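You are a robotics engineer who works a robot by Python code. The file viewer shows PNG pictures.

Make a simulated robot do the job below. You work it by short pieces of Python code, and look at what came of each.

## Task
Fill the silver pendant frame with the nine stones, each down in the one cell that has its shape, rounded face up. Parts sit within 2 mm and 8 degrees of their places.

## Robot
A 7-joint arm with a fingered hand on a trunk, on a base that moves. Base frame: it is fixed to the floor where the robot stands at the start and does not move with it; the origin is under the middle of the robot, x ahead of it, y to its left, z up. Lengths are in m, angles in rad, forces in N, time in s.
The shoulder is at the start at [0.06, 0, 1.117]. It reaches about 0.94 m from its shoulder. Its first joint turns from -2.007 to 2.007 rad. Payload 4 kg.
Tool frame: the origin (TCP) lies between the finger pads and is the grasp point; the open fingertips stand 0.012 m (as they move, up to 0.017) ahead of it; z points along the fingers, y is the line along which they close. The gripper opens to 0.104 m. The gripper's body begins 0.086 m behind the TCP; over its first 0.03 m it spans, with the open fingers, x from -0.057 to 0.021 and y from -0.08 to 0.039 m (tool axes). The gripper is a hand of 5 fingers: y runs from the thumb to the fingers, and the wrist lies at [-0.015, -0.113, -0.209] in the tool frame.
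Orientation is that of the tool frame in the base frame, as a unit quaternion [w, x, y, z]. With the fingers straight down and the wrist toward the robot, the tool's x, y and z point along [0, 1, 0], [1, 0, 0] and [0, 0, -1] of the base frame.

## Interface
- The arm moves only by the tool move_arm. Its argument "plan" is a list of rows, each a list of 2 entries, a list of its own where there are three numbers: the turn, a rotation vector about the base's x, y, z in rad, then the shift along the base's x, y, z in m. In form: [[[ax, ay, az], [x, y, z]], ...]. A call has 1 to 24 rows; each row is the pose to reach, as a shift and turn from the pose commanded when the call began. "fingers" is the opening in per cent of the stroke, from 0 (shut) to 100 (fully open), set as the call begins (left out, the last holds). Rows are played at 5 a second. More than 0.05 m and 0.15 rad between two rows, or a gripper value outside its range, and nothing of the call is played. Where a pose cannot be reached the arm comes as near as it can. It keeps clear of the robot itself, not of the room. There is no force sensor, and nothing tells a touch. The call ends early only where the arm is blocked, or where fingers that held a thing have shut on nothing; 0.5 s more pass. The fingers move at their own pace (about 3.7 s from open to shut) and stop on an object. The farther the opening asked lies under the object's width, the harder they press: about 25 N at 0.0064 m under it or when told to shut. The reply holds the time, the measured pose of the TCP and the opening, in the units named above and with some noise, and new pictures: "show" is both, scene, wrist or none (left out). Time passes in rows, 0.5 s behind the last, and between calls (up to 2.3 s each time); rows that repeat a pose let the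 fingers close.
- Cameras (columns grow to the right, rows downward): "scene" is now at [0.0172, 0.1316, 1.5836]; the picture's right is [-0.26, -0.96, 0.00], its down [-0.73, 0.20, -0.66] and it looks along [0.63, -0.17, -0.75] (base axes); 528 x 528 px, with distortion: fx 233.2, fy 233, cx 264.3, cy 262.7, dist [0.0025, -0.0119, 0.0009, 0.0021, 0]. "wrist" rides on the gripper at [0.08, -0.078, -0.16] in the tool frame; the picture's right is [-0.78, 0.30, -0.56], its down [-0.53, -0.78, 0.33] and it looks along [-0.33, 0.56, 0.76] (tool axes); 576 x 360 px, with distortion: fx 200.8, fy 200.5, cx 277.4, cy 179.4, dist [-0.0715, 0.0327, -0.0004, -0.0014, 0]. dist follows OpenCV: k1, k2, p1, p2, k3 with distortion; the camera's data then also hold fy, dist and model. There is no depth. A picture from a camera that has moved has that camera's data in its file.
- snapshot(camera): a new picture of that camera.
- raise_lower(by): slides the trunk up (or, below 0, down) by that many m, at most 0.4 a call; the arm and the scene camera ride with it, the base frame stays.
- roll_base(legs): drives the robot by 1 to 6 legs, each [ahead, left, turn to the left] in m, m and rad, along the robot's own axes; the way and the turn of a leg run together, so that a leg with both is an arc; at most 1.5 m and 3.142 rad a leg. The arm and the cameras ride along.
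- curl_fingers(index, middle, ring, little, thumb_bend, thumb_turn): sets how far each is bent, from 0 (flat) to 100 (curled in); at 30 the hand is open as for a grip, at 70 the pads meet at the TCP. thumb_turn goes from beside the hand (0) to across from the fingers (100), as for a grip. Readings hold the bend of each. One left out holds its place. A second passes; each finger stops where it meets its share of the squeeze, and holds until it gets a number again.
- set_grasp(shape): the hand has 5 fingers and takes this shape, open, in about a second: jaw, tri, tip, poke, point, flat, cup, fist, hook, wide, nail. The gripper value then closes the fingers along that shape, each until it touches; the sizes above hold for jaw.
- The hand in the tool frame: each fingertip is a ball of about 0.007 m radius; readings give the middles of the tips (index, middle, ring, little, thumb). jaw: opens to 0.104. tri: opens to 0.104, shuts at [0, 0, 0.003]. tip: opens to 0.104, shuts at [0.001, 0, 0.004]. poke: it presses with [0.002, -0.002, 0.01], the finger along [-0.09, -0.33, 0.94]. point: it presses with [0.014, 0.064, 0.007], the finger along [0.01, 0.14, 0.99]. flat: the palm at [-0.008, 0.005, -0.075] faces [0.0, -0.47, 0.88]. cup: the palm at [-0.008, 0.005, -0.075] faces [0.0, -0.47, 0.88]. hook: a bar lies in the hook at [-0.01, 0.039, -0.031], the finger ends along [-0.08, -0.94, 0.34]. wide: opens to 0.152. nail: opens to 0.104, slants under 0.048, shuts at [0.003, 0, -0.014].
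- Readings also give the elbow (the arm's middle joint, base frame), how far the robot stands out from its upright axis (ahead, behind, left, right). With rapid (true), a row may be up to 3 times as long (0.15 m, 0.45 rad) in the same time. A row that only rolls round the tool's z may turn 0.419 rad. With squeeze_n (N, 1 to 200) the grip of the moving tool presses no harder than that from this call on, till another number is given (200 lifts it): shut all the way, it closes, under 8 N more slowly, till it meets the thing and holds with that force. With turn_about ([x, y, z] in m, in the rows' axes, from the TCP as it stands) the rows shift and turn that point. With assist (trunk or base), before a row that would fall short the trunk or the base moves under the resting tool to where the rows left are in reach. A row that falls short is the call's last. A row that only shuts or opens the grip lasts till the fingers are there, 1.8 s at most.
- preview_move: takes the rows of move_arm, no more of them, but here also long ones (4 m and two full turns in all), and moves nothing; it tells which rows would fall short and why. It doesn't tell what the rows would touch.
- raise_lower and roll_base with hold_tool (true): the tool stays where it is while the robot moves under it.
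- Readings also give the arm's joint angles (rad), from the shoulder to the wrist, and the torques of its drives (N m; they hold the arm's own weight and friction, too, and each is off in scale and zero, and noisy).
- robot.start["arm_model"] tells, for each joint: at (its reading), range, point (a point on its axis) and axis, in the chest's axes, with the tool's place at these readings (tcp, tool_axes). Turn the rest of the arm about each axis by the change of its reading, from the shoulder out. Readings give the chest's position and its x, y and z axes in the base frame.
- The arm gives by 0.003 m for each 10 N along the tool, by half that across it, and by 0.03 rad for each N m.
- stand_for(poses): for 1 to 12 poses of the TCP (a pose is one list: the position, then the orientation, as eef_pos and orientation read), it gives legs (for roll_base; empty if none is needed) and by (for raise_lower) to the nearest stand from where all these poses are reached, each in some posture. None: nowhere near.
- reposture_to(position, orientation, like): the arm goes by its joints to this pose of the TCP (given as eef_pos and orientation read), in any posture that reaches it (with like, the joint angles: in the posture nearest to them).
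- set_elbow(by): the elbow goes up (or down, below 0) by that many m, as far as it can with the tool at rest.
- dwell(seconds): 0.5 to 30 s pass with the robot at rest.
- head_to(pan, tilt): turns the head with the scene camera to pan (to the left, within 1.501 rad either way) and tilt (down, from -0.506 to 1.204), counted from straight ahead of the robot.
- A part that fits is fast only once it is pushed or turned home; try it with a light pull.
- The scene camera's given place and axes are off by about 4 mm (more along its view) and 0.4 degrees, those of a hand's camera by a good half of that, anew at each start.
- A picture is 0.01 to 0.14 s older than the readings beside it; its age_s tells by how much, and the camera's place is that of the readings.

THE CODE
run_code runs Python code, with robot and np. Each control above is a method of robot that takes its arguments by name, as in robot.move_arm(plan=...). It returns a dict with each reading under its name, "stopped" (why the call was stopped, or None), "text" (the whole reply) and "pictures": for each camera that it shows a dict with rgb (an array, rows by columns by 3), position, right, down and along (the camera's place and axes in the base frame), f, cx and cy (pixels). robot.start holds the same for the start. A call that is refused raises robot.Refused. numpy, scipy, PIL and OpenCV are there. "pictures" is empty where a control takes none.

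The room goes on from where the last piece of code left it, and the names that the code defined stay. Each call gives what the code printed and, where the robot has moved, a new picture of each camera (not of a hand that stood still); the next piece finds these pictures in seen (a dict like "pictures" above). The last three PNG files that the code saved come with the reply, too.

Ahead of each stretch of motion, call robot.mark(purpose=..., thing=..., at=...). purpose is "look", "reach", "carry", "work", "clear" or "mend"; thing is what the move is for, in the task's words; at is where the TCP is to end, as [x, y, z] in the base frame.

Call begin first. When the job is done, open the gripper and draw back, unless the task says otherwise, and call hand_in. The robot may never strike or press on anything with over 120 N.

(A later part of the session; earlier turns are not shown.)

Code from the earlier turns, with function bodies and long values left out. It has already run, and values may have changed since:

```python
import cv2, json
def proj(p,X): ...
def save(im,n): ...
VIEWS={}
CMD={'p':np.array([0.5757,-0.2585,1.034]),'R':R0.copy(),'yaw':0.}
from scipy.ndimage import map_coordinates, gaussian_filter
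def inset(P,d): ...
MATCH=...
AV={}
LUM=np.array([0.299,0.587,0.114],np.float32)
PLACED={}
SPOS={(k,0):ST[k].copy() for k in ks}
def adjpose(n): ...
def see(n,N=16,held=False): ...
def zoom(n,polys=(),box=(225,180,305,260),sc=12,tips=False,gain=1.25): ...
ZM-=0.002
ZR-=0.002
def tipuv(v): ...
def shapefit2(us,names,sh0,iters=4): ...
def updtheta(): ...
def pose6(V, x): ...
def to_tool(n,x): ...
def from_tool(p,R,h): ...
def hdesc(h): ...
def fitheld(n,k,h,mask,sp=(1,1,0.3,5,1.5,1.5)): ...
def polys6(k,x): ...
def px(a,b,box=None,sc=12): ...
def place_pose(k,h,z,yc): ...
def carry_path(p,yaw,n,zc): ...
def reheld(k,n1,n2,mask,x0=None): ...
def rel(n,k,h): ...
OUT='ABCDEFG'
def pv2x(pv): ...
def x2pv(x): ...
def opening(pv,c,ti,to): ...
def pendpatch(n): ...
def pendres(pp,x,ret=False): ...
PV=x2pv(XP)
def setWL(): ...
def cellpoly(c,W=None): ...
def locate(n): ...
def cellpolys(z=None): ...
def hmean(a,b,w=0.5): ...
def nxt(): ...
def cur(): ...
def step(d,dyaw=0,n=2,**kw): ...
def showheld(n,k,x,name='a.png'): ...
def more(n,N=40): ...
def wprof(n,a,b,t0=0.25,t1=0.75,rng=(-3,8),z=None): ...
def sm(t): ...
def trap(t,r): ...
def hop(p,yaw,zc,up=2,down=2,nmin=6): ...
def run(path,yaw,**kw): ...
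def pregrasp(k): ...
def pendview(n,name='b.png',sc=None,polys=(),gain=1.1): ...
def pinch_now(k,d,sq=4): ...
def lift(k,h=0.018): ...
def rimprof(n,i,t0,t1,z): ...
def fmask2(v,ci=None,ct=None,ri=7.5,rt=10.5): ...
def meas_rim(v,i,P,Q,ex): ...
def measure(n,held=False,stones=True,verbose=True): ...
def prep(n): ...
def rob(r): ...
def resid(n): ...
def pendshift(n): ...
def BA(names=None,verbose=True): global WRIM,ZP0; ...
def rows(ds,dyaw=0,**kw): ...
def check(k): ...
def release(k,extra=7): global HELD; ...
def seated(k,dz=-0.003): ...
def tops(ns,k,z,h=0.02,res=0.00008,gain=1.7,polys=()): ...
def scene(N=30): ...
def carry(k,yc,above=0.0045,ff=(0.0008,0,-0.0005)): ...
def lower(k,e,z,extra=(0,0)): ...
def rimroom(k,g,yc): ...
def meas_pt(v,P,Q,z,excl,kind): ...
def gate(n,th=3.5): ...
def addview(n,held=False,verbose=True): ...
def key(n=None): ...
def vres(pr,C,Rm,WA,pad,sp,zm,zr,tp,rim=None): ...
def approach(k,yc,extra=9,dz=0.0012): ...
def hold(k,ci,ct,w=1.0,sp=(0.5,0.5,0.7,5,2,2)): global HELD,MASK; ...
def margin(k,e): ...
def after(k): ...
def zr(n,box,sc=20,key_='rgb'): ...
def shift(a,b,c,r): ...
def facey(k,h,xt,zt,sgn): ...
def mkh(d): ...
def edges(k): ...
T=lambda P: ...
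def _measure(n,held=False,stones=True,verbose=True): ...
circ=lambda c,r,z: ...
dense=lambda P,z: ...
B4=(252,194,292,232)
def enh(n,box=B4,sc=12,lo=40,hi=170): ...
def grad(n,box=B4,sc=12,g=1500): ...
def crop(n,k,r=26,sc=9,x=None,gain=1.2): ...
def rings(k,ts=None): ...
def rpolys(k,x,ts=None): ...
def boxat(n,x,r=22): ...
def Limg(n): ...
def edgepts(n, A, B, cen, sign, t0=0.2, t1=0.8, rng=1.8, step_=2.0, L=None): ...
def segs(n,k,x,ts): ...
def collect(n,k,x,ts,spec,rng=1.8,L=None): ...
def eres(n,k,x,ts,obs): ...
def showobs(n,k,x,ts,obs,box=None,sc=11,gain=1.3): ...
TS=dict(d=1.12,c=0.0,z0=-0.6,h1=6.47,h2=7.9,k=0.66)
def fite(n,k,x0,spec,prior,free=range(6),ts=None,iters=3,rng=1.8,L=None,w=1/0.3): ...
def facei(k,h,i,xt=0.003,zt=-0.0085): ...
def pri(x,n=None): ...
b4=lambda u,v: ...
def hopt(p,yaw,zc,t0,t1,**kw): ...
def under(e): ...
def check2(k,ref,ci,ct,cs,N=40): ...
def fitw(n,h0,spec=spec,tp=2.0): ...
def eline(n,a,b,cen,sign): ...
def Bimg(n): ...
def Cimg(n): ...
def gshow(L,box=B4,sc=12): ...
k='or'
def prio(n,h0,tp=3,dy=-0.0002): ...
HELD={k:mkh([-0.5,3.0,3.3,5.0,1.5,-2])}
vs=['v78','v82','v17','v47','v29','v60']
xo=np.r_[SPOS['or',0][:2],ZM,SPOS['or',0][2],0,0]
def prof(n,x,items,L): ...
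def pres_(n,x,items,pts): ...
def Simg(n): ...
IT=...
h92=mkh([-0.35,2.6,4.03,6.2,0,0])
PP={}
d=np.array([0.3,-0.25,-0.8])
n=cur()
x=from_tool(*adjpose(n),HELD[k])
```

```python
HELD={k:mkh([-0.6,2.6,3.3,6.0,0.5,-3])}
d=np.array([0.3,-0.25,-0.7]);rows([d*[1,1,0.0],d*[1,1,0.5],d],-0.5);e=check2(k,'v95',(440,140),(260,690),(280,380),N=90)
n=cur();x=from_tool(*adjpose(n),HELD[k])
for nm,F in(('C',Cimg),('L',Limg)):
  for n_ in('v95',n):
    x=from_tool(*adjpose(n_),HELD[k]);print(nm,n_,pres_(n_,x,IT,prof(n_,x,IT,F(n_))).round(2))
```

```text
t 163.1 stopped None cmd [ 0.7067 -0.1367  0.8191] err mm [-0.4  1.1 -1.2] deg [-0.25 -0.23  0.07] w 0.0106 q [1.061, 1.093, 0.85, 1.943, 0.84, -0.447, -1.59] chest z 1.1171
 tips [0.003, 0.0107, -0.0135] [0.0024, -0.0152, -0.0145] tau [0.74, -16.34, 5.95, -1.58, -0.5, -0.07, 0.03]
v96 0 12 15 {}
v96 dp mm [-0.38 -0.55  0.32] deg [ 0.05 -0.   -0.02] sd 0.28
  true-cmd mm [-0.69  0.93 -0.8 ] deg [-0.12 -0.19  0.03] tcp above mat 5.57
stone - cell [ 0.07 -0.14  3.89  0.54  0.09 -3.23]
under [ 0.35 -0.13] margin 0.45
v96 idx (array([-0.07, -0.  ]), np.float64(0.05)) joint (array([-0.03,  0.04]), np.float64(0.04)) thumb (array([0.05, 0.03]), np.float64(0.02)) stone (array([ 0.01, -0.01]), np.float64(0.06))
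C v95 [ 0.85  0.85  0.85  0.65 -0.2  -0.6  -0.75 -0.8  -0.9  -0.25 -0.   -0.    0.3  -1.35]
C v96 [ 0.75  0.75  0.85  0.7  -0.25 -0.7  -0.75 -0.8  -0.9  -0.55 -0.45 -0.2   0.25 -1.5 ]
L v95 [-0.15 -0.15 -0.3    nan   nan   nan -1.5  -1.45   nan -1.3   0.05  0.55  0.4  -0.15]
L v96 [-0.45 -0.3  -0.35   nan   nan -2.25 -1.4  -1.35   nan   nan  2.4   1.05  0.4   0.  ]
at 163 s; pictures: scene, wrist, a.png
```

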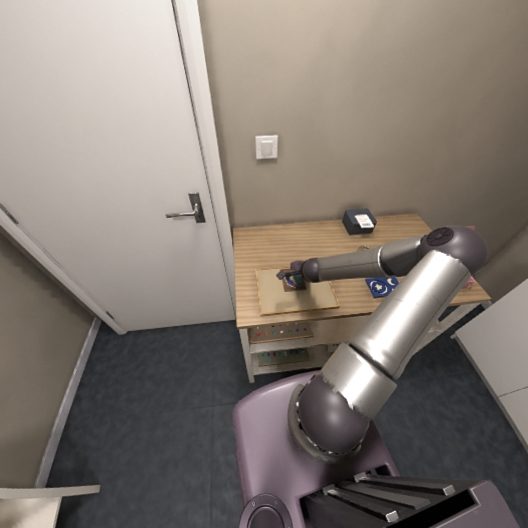

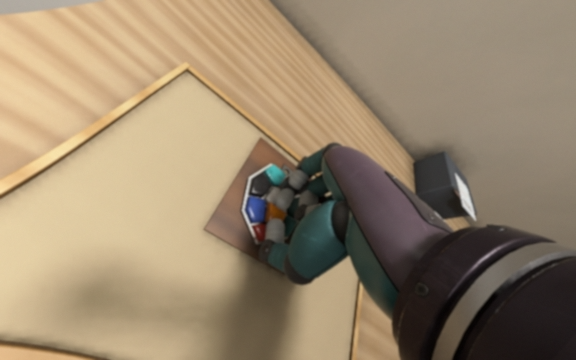

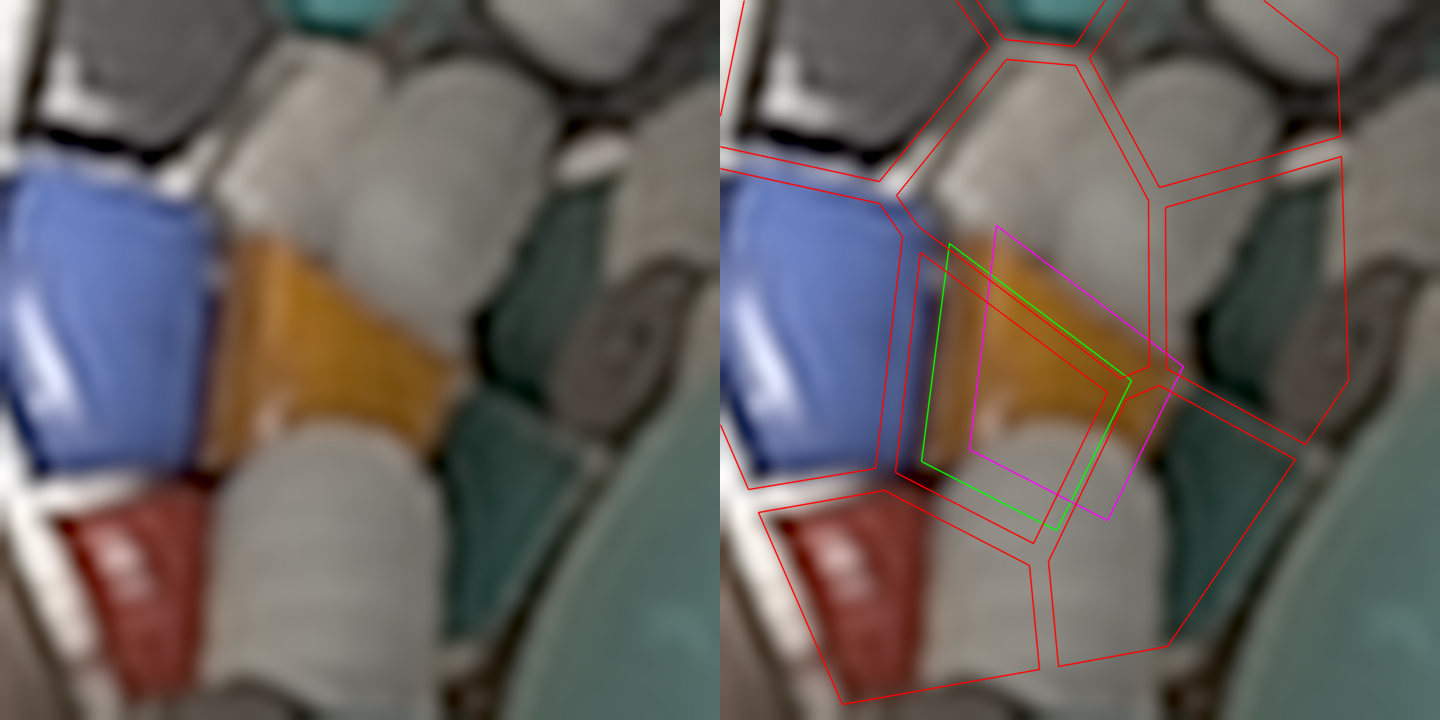

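```python
d=np.array([-0.25,0.2,-1.2]);rows([d*[1,1,0.6],d,d]);e=check2(k,'v96',(440,140),(260,690),(280,380),N=90)
n=cur()
for nm,F in(('C',Cimg),('L',Limg)):
  for n_ in('v96',n):
    x=from_tool(*adjpose(n_),HELD[k]);print(nm,n_,pres_(n_,x,IT,prof(n_,x,IT,F(n_))).round(2))
```

```text
t 163.8 stopped None cmd [ 0.7065 -0.1365  0.8179] err mm [0.3 0.6 1.3] deg [-0.09 -0.24  0.07] w 0.0106 q [1.059, 1.094, 0.848, 1.941, 0.84, -0.445, -1.59] chest z 1.1171
 tips [0.003, 0.0107, -0.0135] [0.0024, -0.0152, -0.0145] tau [-0.16, -16.44, 5.45, -2.16, -0.36, 0.1, -0.05]
v97 0 12 14 {}
v97 dp mm [-0.49 -0.49 -0.79] deg [ 0.02  0.   -0.01] sd 0.22
  true-cmd mm [-0.04  0.65 -0.06] deg [-0.05 -0.2   0.05] tcp above mat 5.11
stone - cell [ 0.47 -0.23  3.44  0.55  0.16 -3.23]
under [ 0.75 -0.21] margin 0.86
v97 idx (array([-0.  ,  0.02]), np.float64(0.07)) joint (array([-0.02, -0.02]), np.float64(0.01)) thumb (array([-0.  ,  0.01]), np.float64(0.01)) stone (array([ 0.04, -0.07]), np.float64(0.05))
C v96 [ 0.75  0.75  0.85  0.7  -0.25 -0.7  -0.75 -0.8  -0.9  -0.55 -0.45 -0.2   0.25 -1.5 ]
C v97 [ 0.65  0.65  0.65  0.65 -0.3  -0.65 -0.8  -0.85 -0.9  -0.55 -0.45 -0.05  0.4  -1.35]
L v96 [-0.45 -0.3  -0.35   nan   nan -2.25 -1.4  -1.35   nan   nan  2.4   1.05  0.4   0.  ]
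L v97 [-0.55 -0.35 -0.6    nan   nan -2.35 -1.7  -1.45   nan   nan  1.35  0.8   0.45 -0.15]
at 164 s; pictures: scene, wrist, a.png
```

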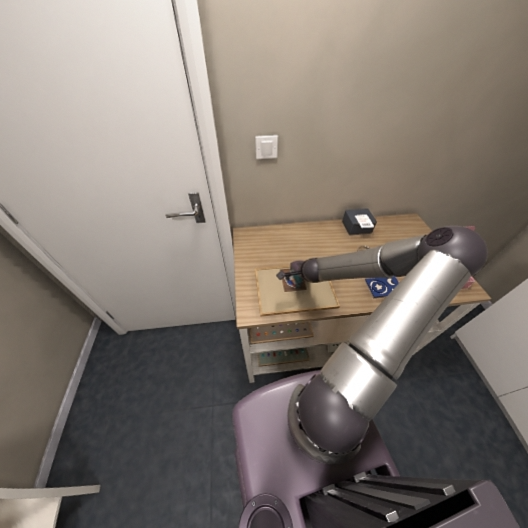

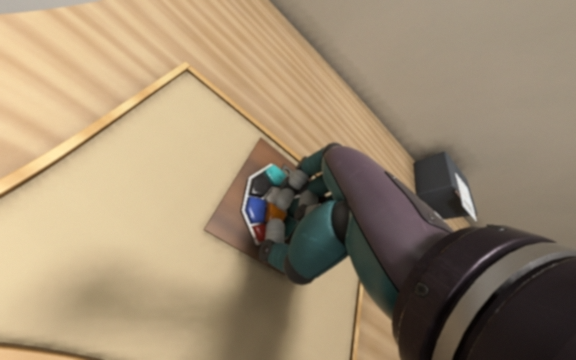

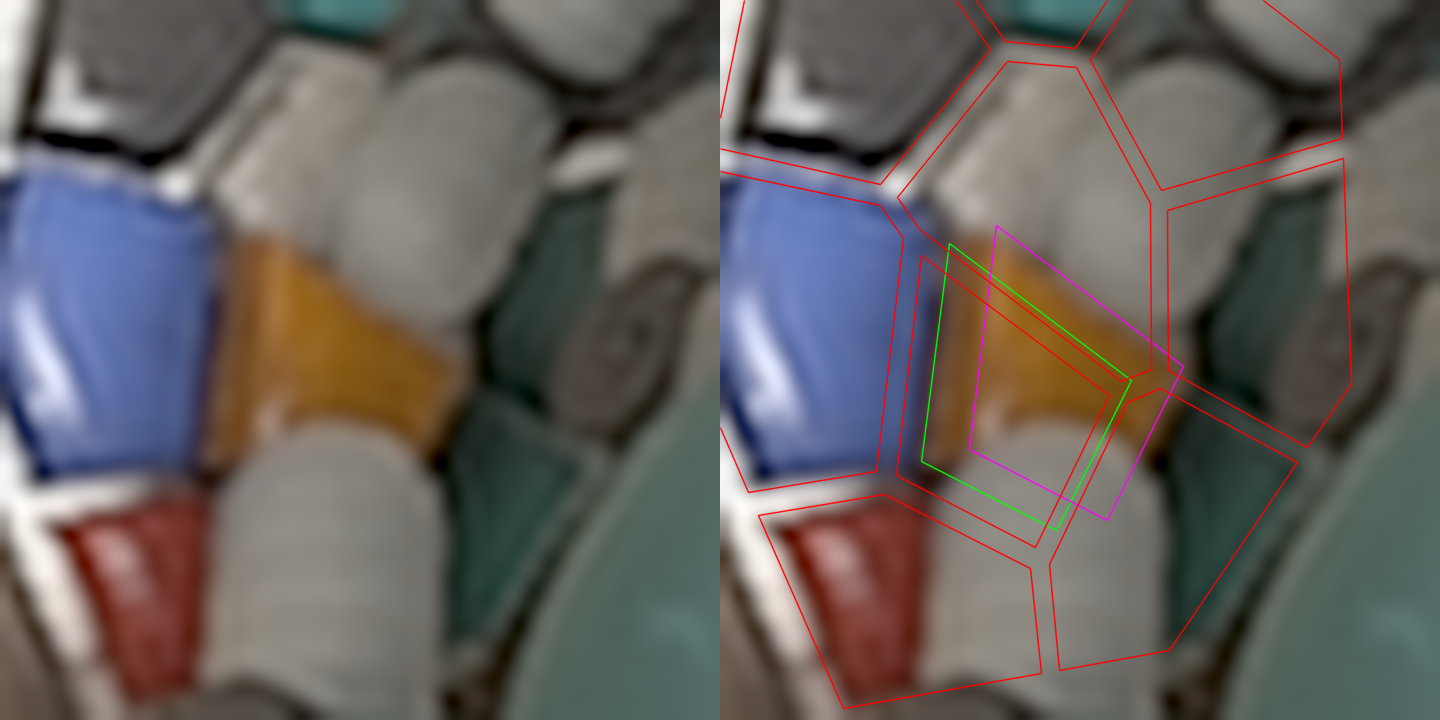

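```python
d=np.array([-0.55,0.2,-0.8]);rows([d*[1,1,0.2],d*[1,1,0.7],d,d]);e=check2(k,'v97',(440,140),(260,690),(280,380),N=90)
```

```text
t 164.6 stopped None cmd [ 0.7059 -0.1363  0.8171] err mm [-0.5  0.5  0.1] deg [-0.09 -0.24  0.07] w 0.0106 q [1.063, 1.098, 0.85, 1.943, 0.833, -0.449, -1.587] chest z 1.1171
 tips [0.003, 0.0107, -0.0135] [0.0024, -0.0152, -0.0145] tau [0.38, -16.4, 5.4, -2.16, -0.44, 0.04, 0.02]
v98 0 12 15 {}
v98 dp mm [ 0.02 -0.04  0.06] deg [ 0.02  0.   -0.  ] sd 0.23
  true-cmd mm [-0.44  0.49 -0.12] deg [-0.06 -0.24  0.05] tcp above mat 4.25
stone - cell [-0.49 -0.18  2.58  0.55  0.15 -3.27]
under [-0.2  -0.17] margin 0.28
v98 idx (array([ 0.12, -0.08]), np.float64(0.08)) joint (array([0.05, 0.04]), np.float64(0.03)) thumb (array([0.02, 0.01]), np.float64(0.02)) stone (array([ 0.04, -0.01]), np.float64(0.05))
at 165 s; pictures: scene, wrist, a.png
```

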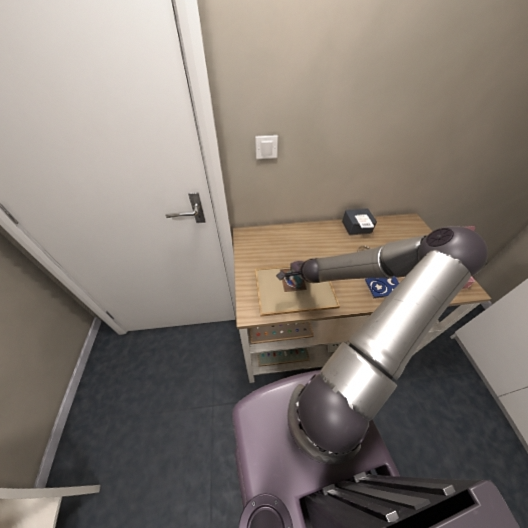

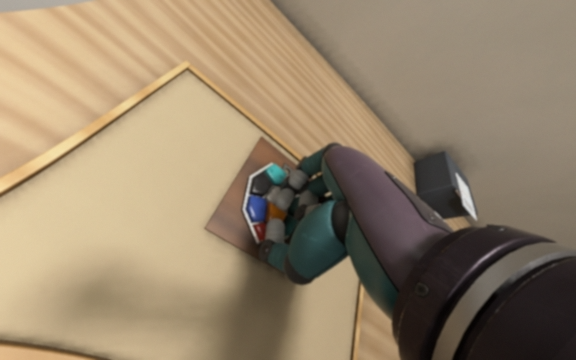

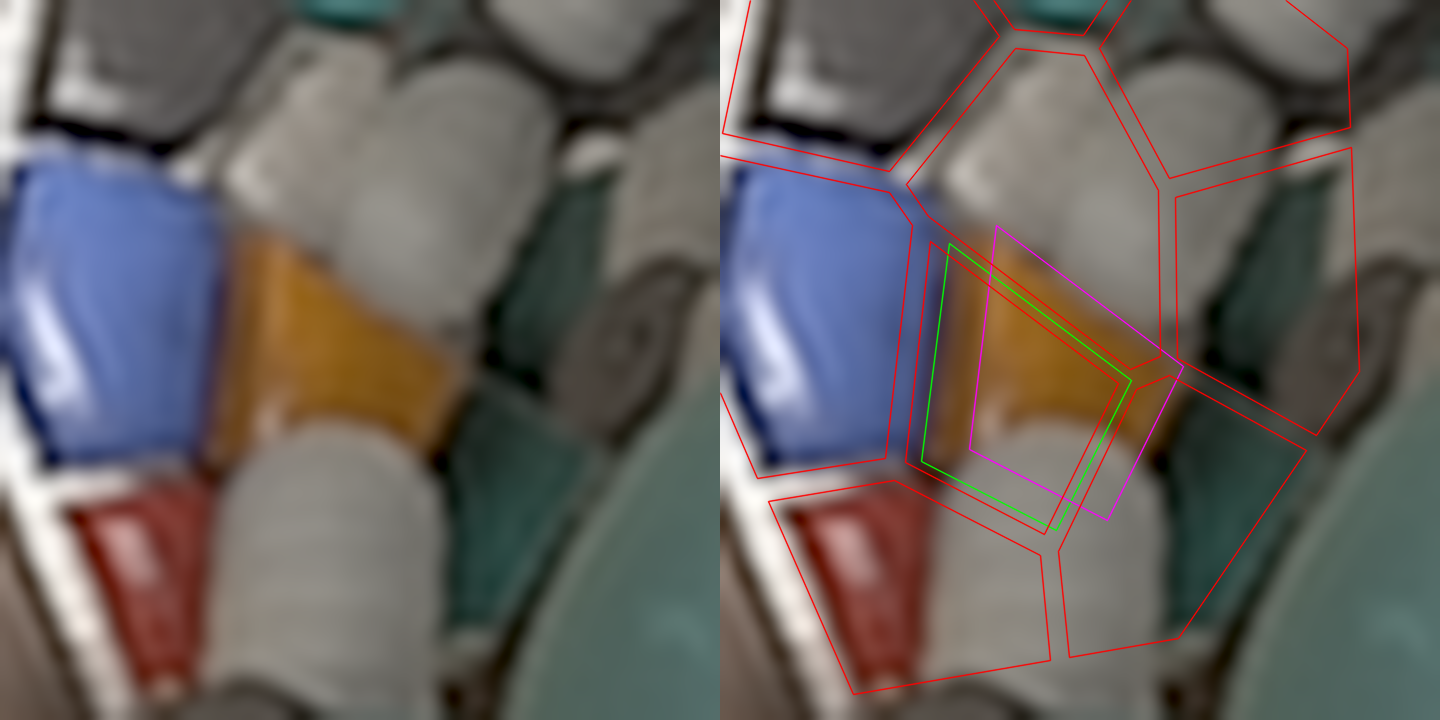

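```python
release('or',extra=2.5);pendview(cur(),'b.png',polys=sum([seated(k,-0.002) for k in PLACED],[]),gain=1.5)
```

```text
t 165.6 stopped None cmd [ 0.7059 -0.1363  0.8171] err mm [-0.5  0.3  0.2] deg [-0.09 -0.24  0.07] w 0.0174 q [1.063, 1.096, 0.848, 1.943, 0.834, -0.447, -1.587] chest z 1.1171
[0.003, 0.0161, -0.0148] [0.0012, -0.0178, -0.0142] [0.37, -16.27, 5.74, -1.84, -0.43, -0.01, 0.0]
v99 0 12 14 {}
v99 dp mm [ 0.06 -0.12  0.1 ] deg [ 0.02 -0.   -0.  ] sd 0.25
  true-cmd mm [-0.41  0.18  0.02] deg [-0.06 -0.24  0.05] tcp above mat 4.38
at 166 s; pictures: scene, wrist, a.png, b.png
```

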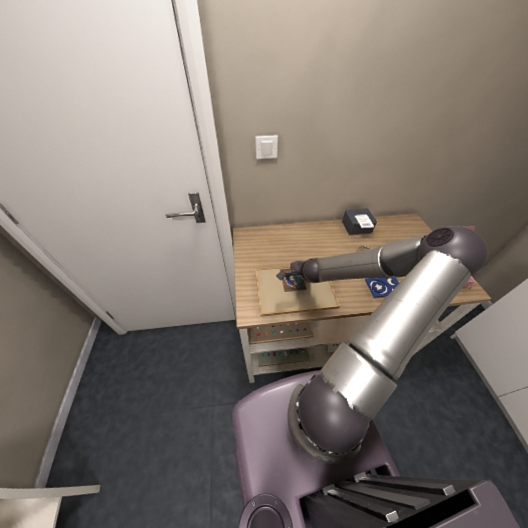

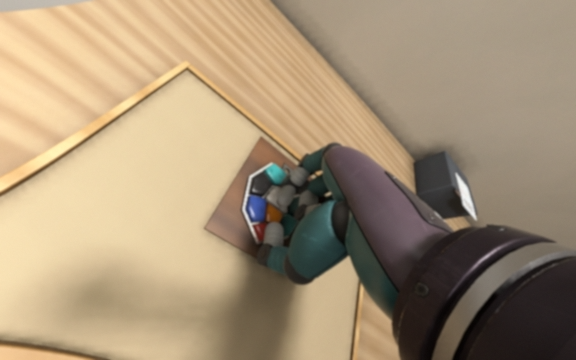

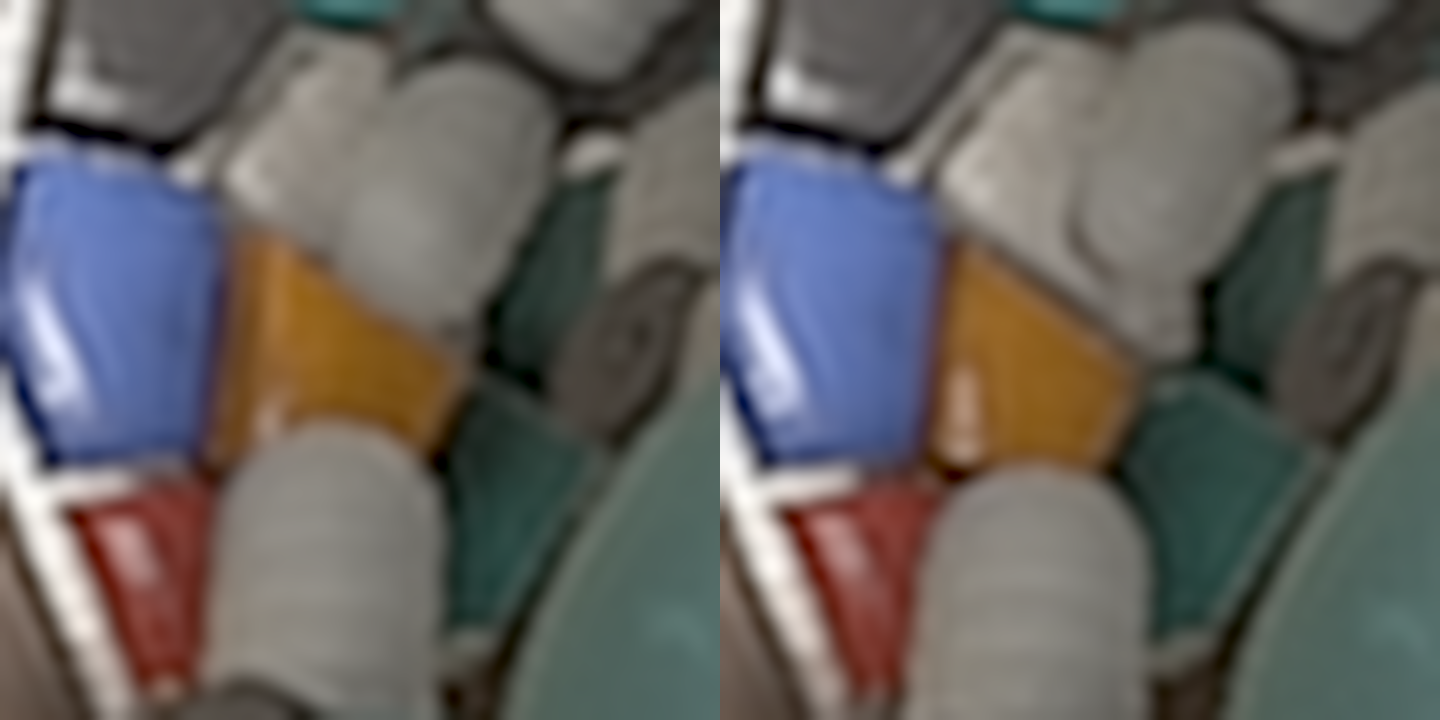

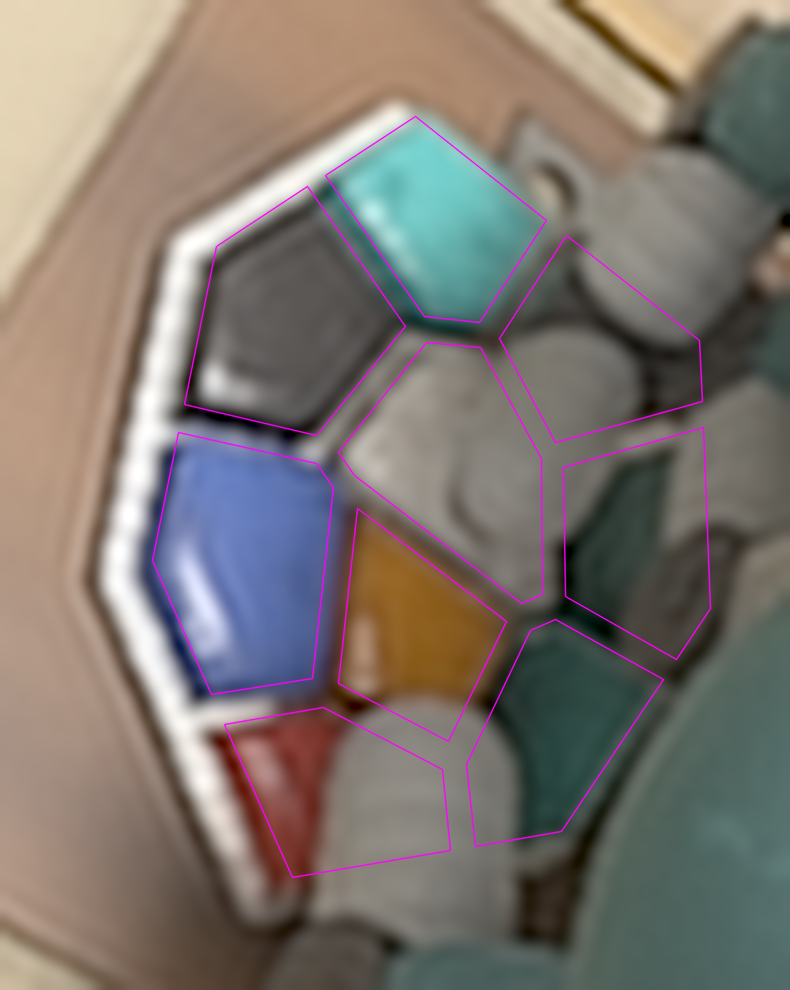

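```python
p0=CMD['p'].copy();p1=p0+[-0.012,-0.055,0.04]
robot.mark(purpose='clear',thing='pendant frame',at=p1.round(4).tolist())
path=[(p0+np.r_[(p1-p0)[:2]*sm(max(0,i-2)/7),0.04*sm(i/7)],CMD['R'].copy()) for i in range(1,10)]
run(path,CMD['yaw']);see(nxt(),80)
pendview(cur(),'a.png');pendview(cur(),'b.png',polys=sum([seated(k,-0.002) for k in PLACED],[]))
```

```text
t 168.0 stopped None cmd [ 0.6939 -0.1913  0.8571] err mm [ 1.1 -1.1  1.2] deg [-0.09 -0.24  0.07] w 0.017 q [1.093, 0.901, 0.726, 1.916, 1.028, -0.199, -1.723] chest z 1.1169
 tips [0.0025, 0.0156, -0.0129] [0.002, -0.0175, -0.0139] tau [-0.23, -16.85, 4.15, -3.76, -0.07, 0.21, -0.04]
v100 0 25 20 {}
v100 dp mm [ 0.27  0.53 -0.78] deg [0.02 0.03 0.03] sd 0.39
  true-cmd mm [ 1.5  -0.87  0.3 ] deg [-0.07 -0.18  0.03] tcp above mat 44.67
at 168 s; pictures: scene, wrist, a.png, b.png
```

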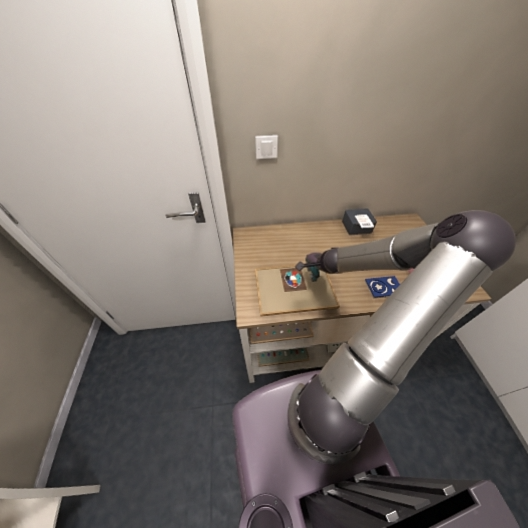

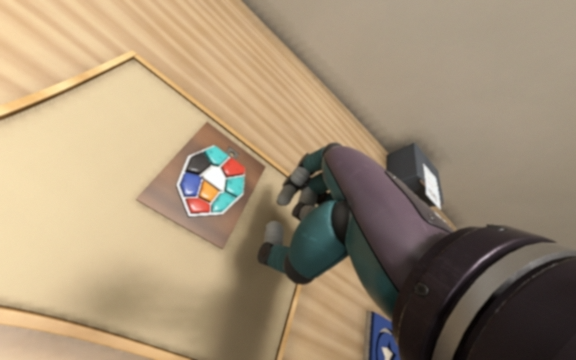

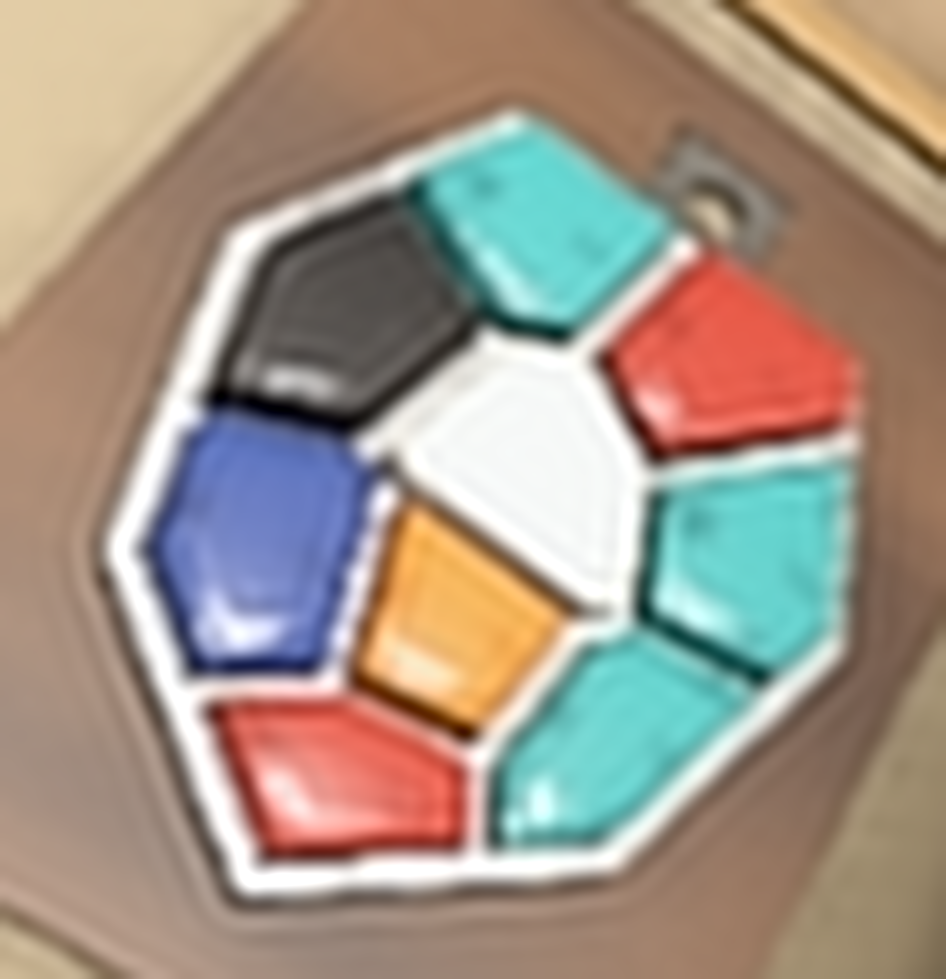

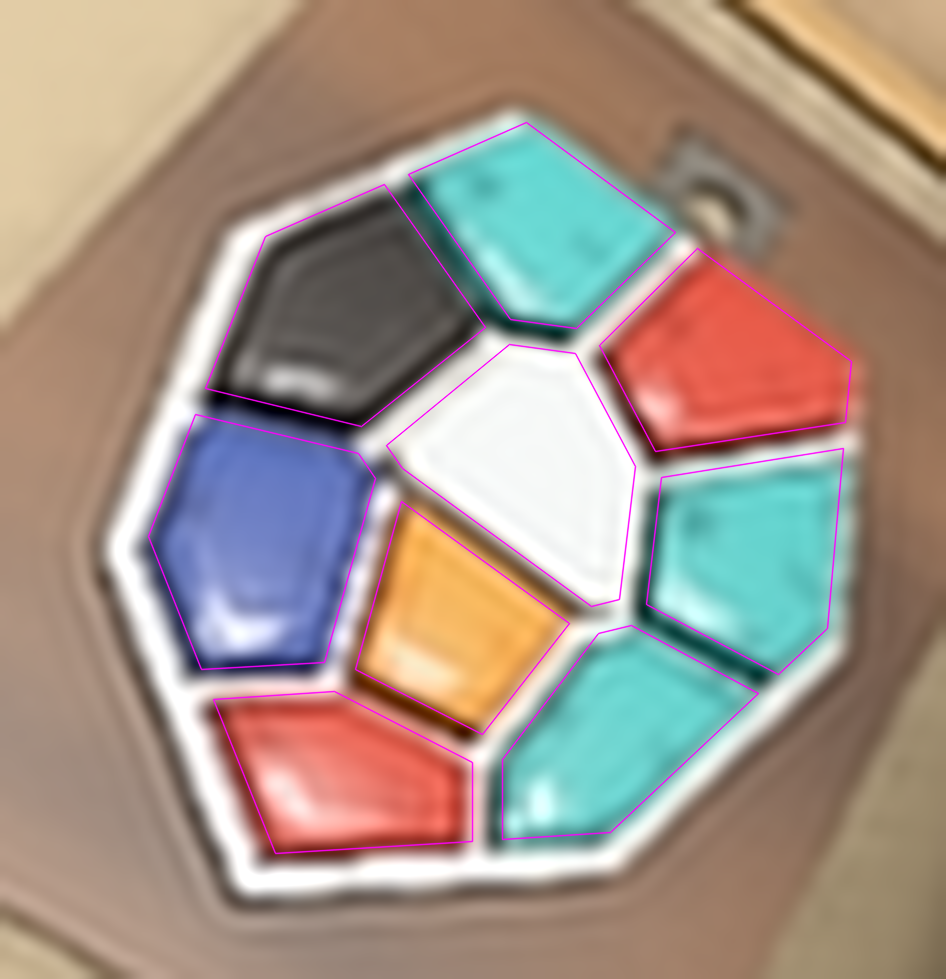

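```python
def rect(n,z,sc=5,R_=46):
    c0=np.mean([PV[k] for k in OUT],0);g=np.arange(-R_,R_,1/sc)*1e-3;U,V=np.meshgrid(g,g)
    uv=proj(AV[n],np.c_[(c0[0]-V).ravel(),(c0[1]-U).ravel(),np.full(U.size,z)]).reshape(*U.shape,2).astype(np.float32)
    im=np.clip(cv2.remap(VIEWS[n]['D'].astype(np.float32),uv[...,0],uv[...,1],cv2.INTER_CUBIC),0,255).astype(np.uint8)
    for k in MATCH:
        P=inset(cellpoly(MATCH[k][0]),0.00112);cv2.polylines(im,[(np.c_[c0[1]-P[:,1],c0[0]-P[:,0]]*1e3*sc+R_*sc).astype(np.int32)],True,(255,0,255),1,cv2.LINE_AA)
    return im
save(np.vstack([np.hstack([rect(n,ZR+0.0043,sc=7) for n in r_]) for r_ in(('v100','v92'),('v86','v74'))]),'a.png')
for n in('v100','v92','v86','v74'):print(n,AV[n]['position'])
```

```text
v100 [ 0.6264 -0.1057  1.0149]
v92 [ 0.6584 -0.0946  0.9667]
v86 [ 0.7409 -0.1369  0.9844]
v74 [ 0.8349 -0.0836  0.9681]
at 168 s; pictures: a.png
```

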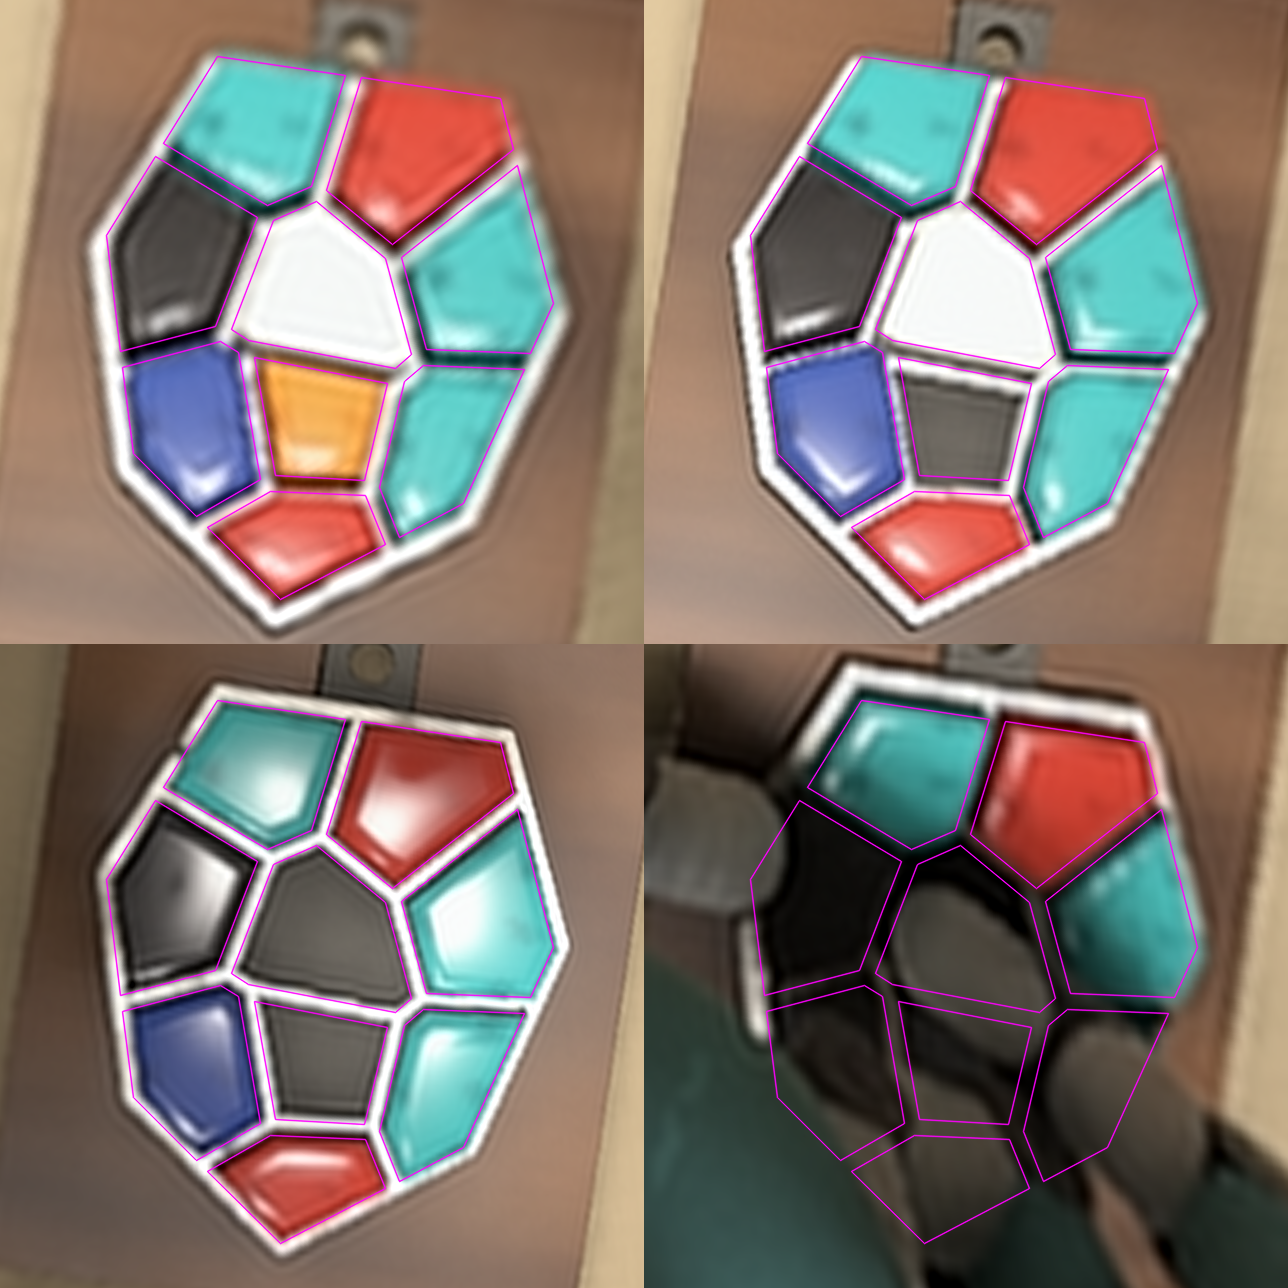

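```python
p0=CMD['p'].copy();p1=p0+[-0.07,-0.01,0.09]
robot.mark(purpose='clear',thing='pendant frame',at=p1.round(4).tolist())
r=run([(p0+(p1-p0)*sm(i/12),CMD['R'].copy()) for i in range(1,13)],CMD['yaw'],fingers=100)
see(nxt(),40);pendview(cur(),'a.png');print(r['width'],r['eef_pos'])
```

```text
t 170.9 stopped None cmd [ 0.6239 -0.2013  0.9471] err mm [0.1 1.1 0.1] deg [-0.09 -0.24  0.07] w 0.0908 q [0.986, 0.436, 0.405, 2.103, 1.145, 0.18, -1.66] chest z 1.1178
 tips [0.0006, 0.0568, 0.0019] [0.0008, -0.0584, 0.003] tau [-0.11, -12.87, 1.0, -5.31, 0.09, 0.14, 0.02]
v101 0 32 21 {}
v101 dp mm [ 0.19 -0.22 -0.29] deg [-0.01  0.04  0.01] sd 0.45
  true-cmd mm [ 0.62  0.67 -0.1 ] deg [-0.07 -0.07  0.02] tcp above mat 134.27
0.0908 [0.624, -0.2002, 0.9472]
at 172 s; pictures: scene, wrist, a.png
```

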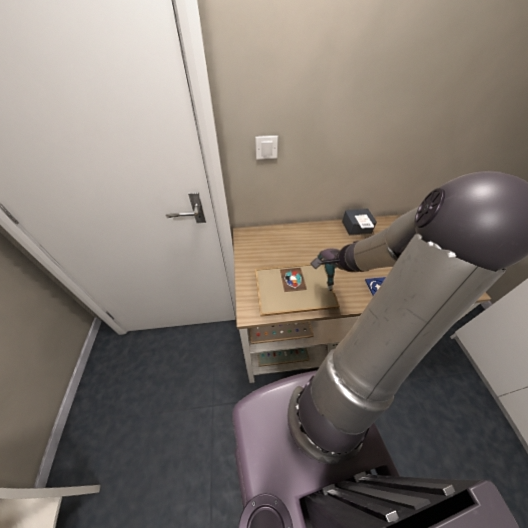

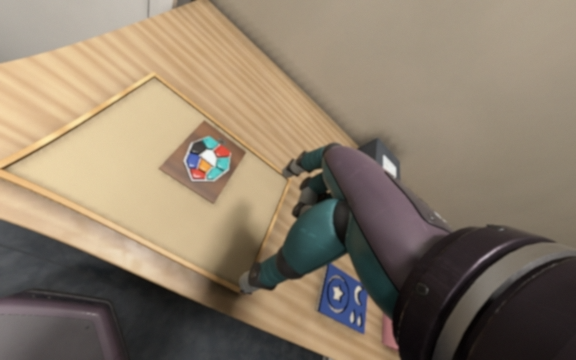

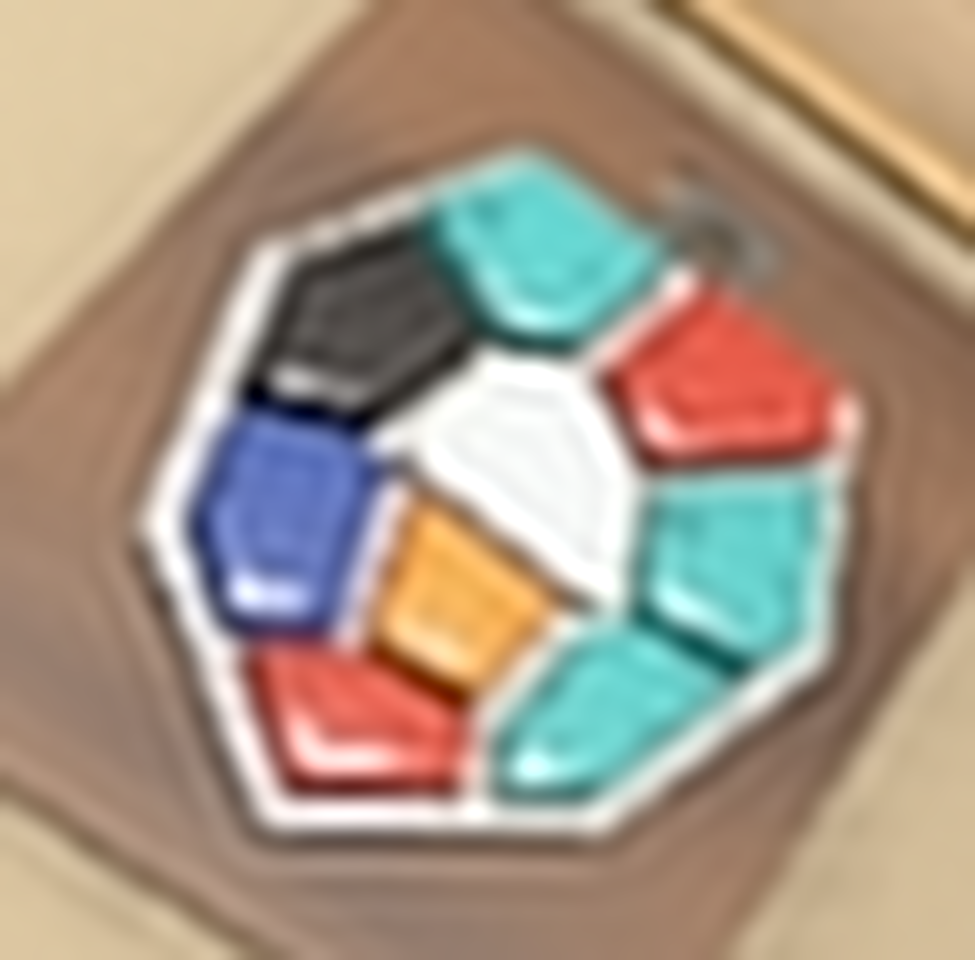

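Request:
hand_in()

```text
Handed in.
```

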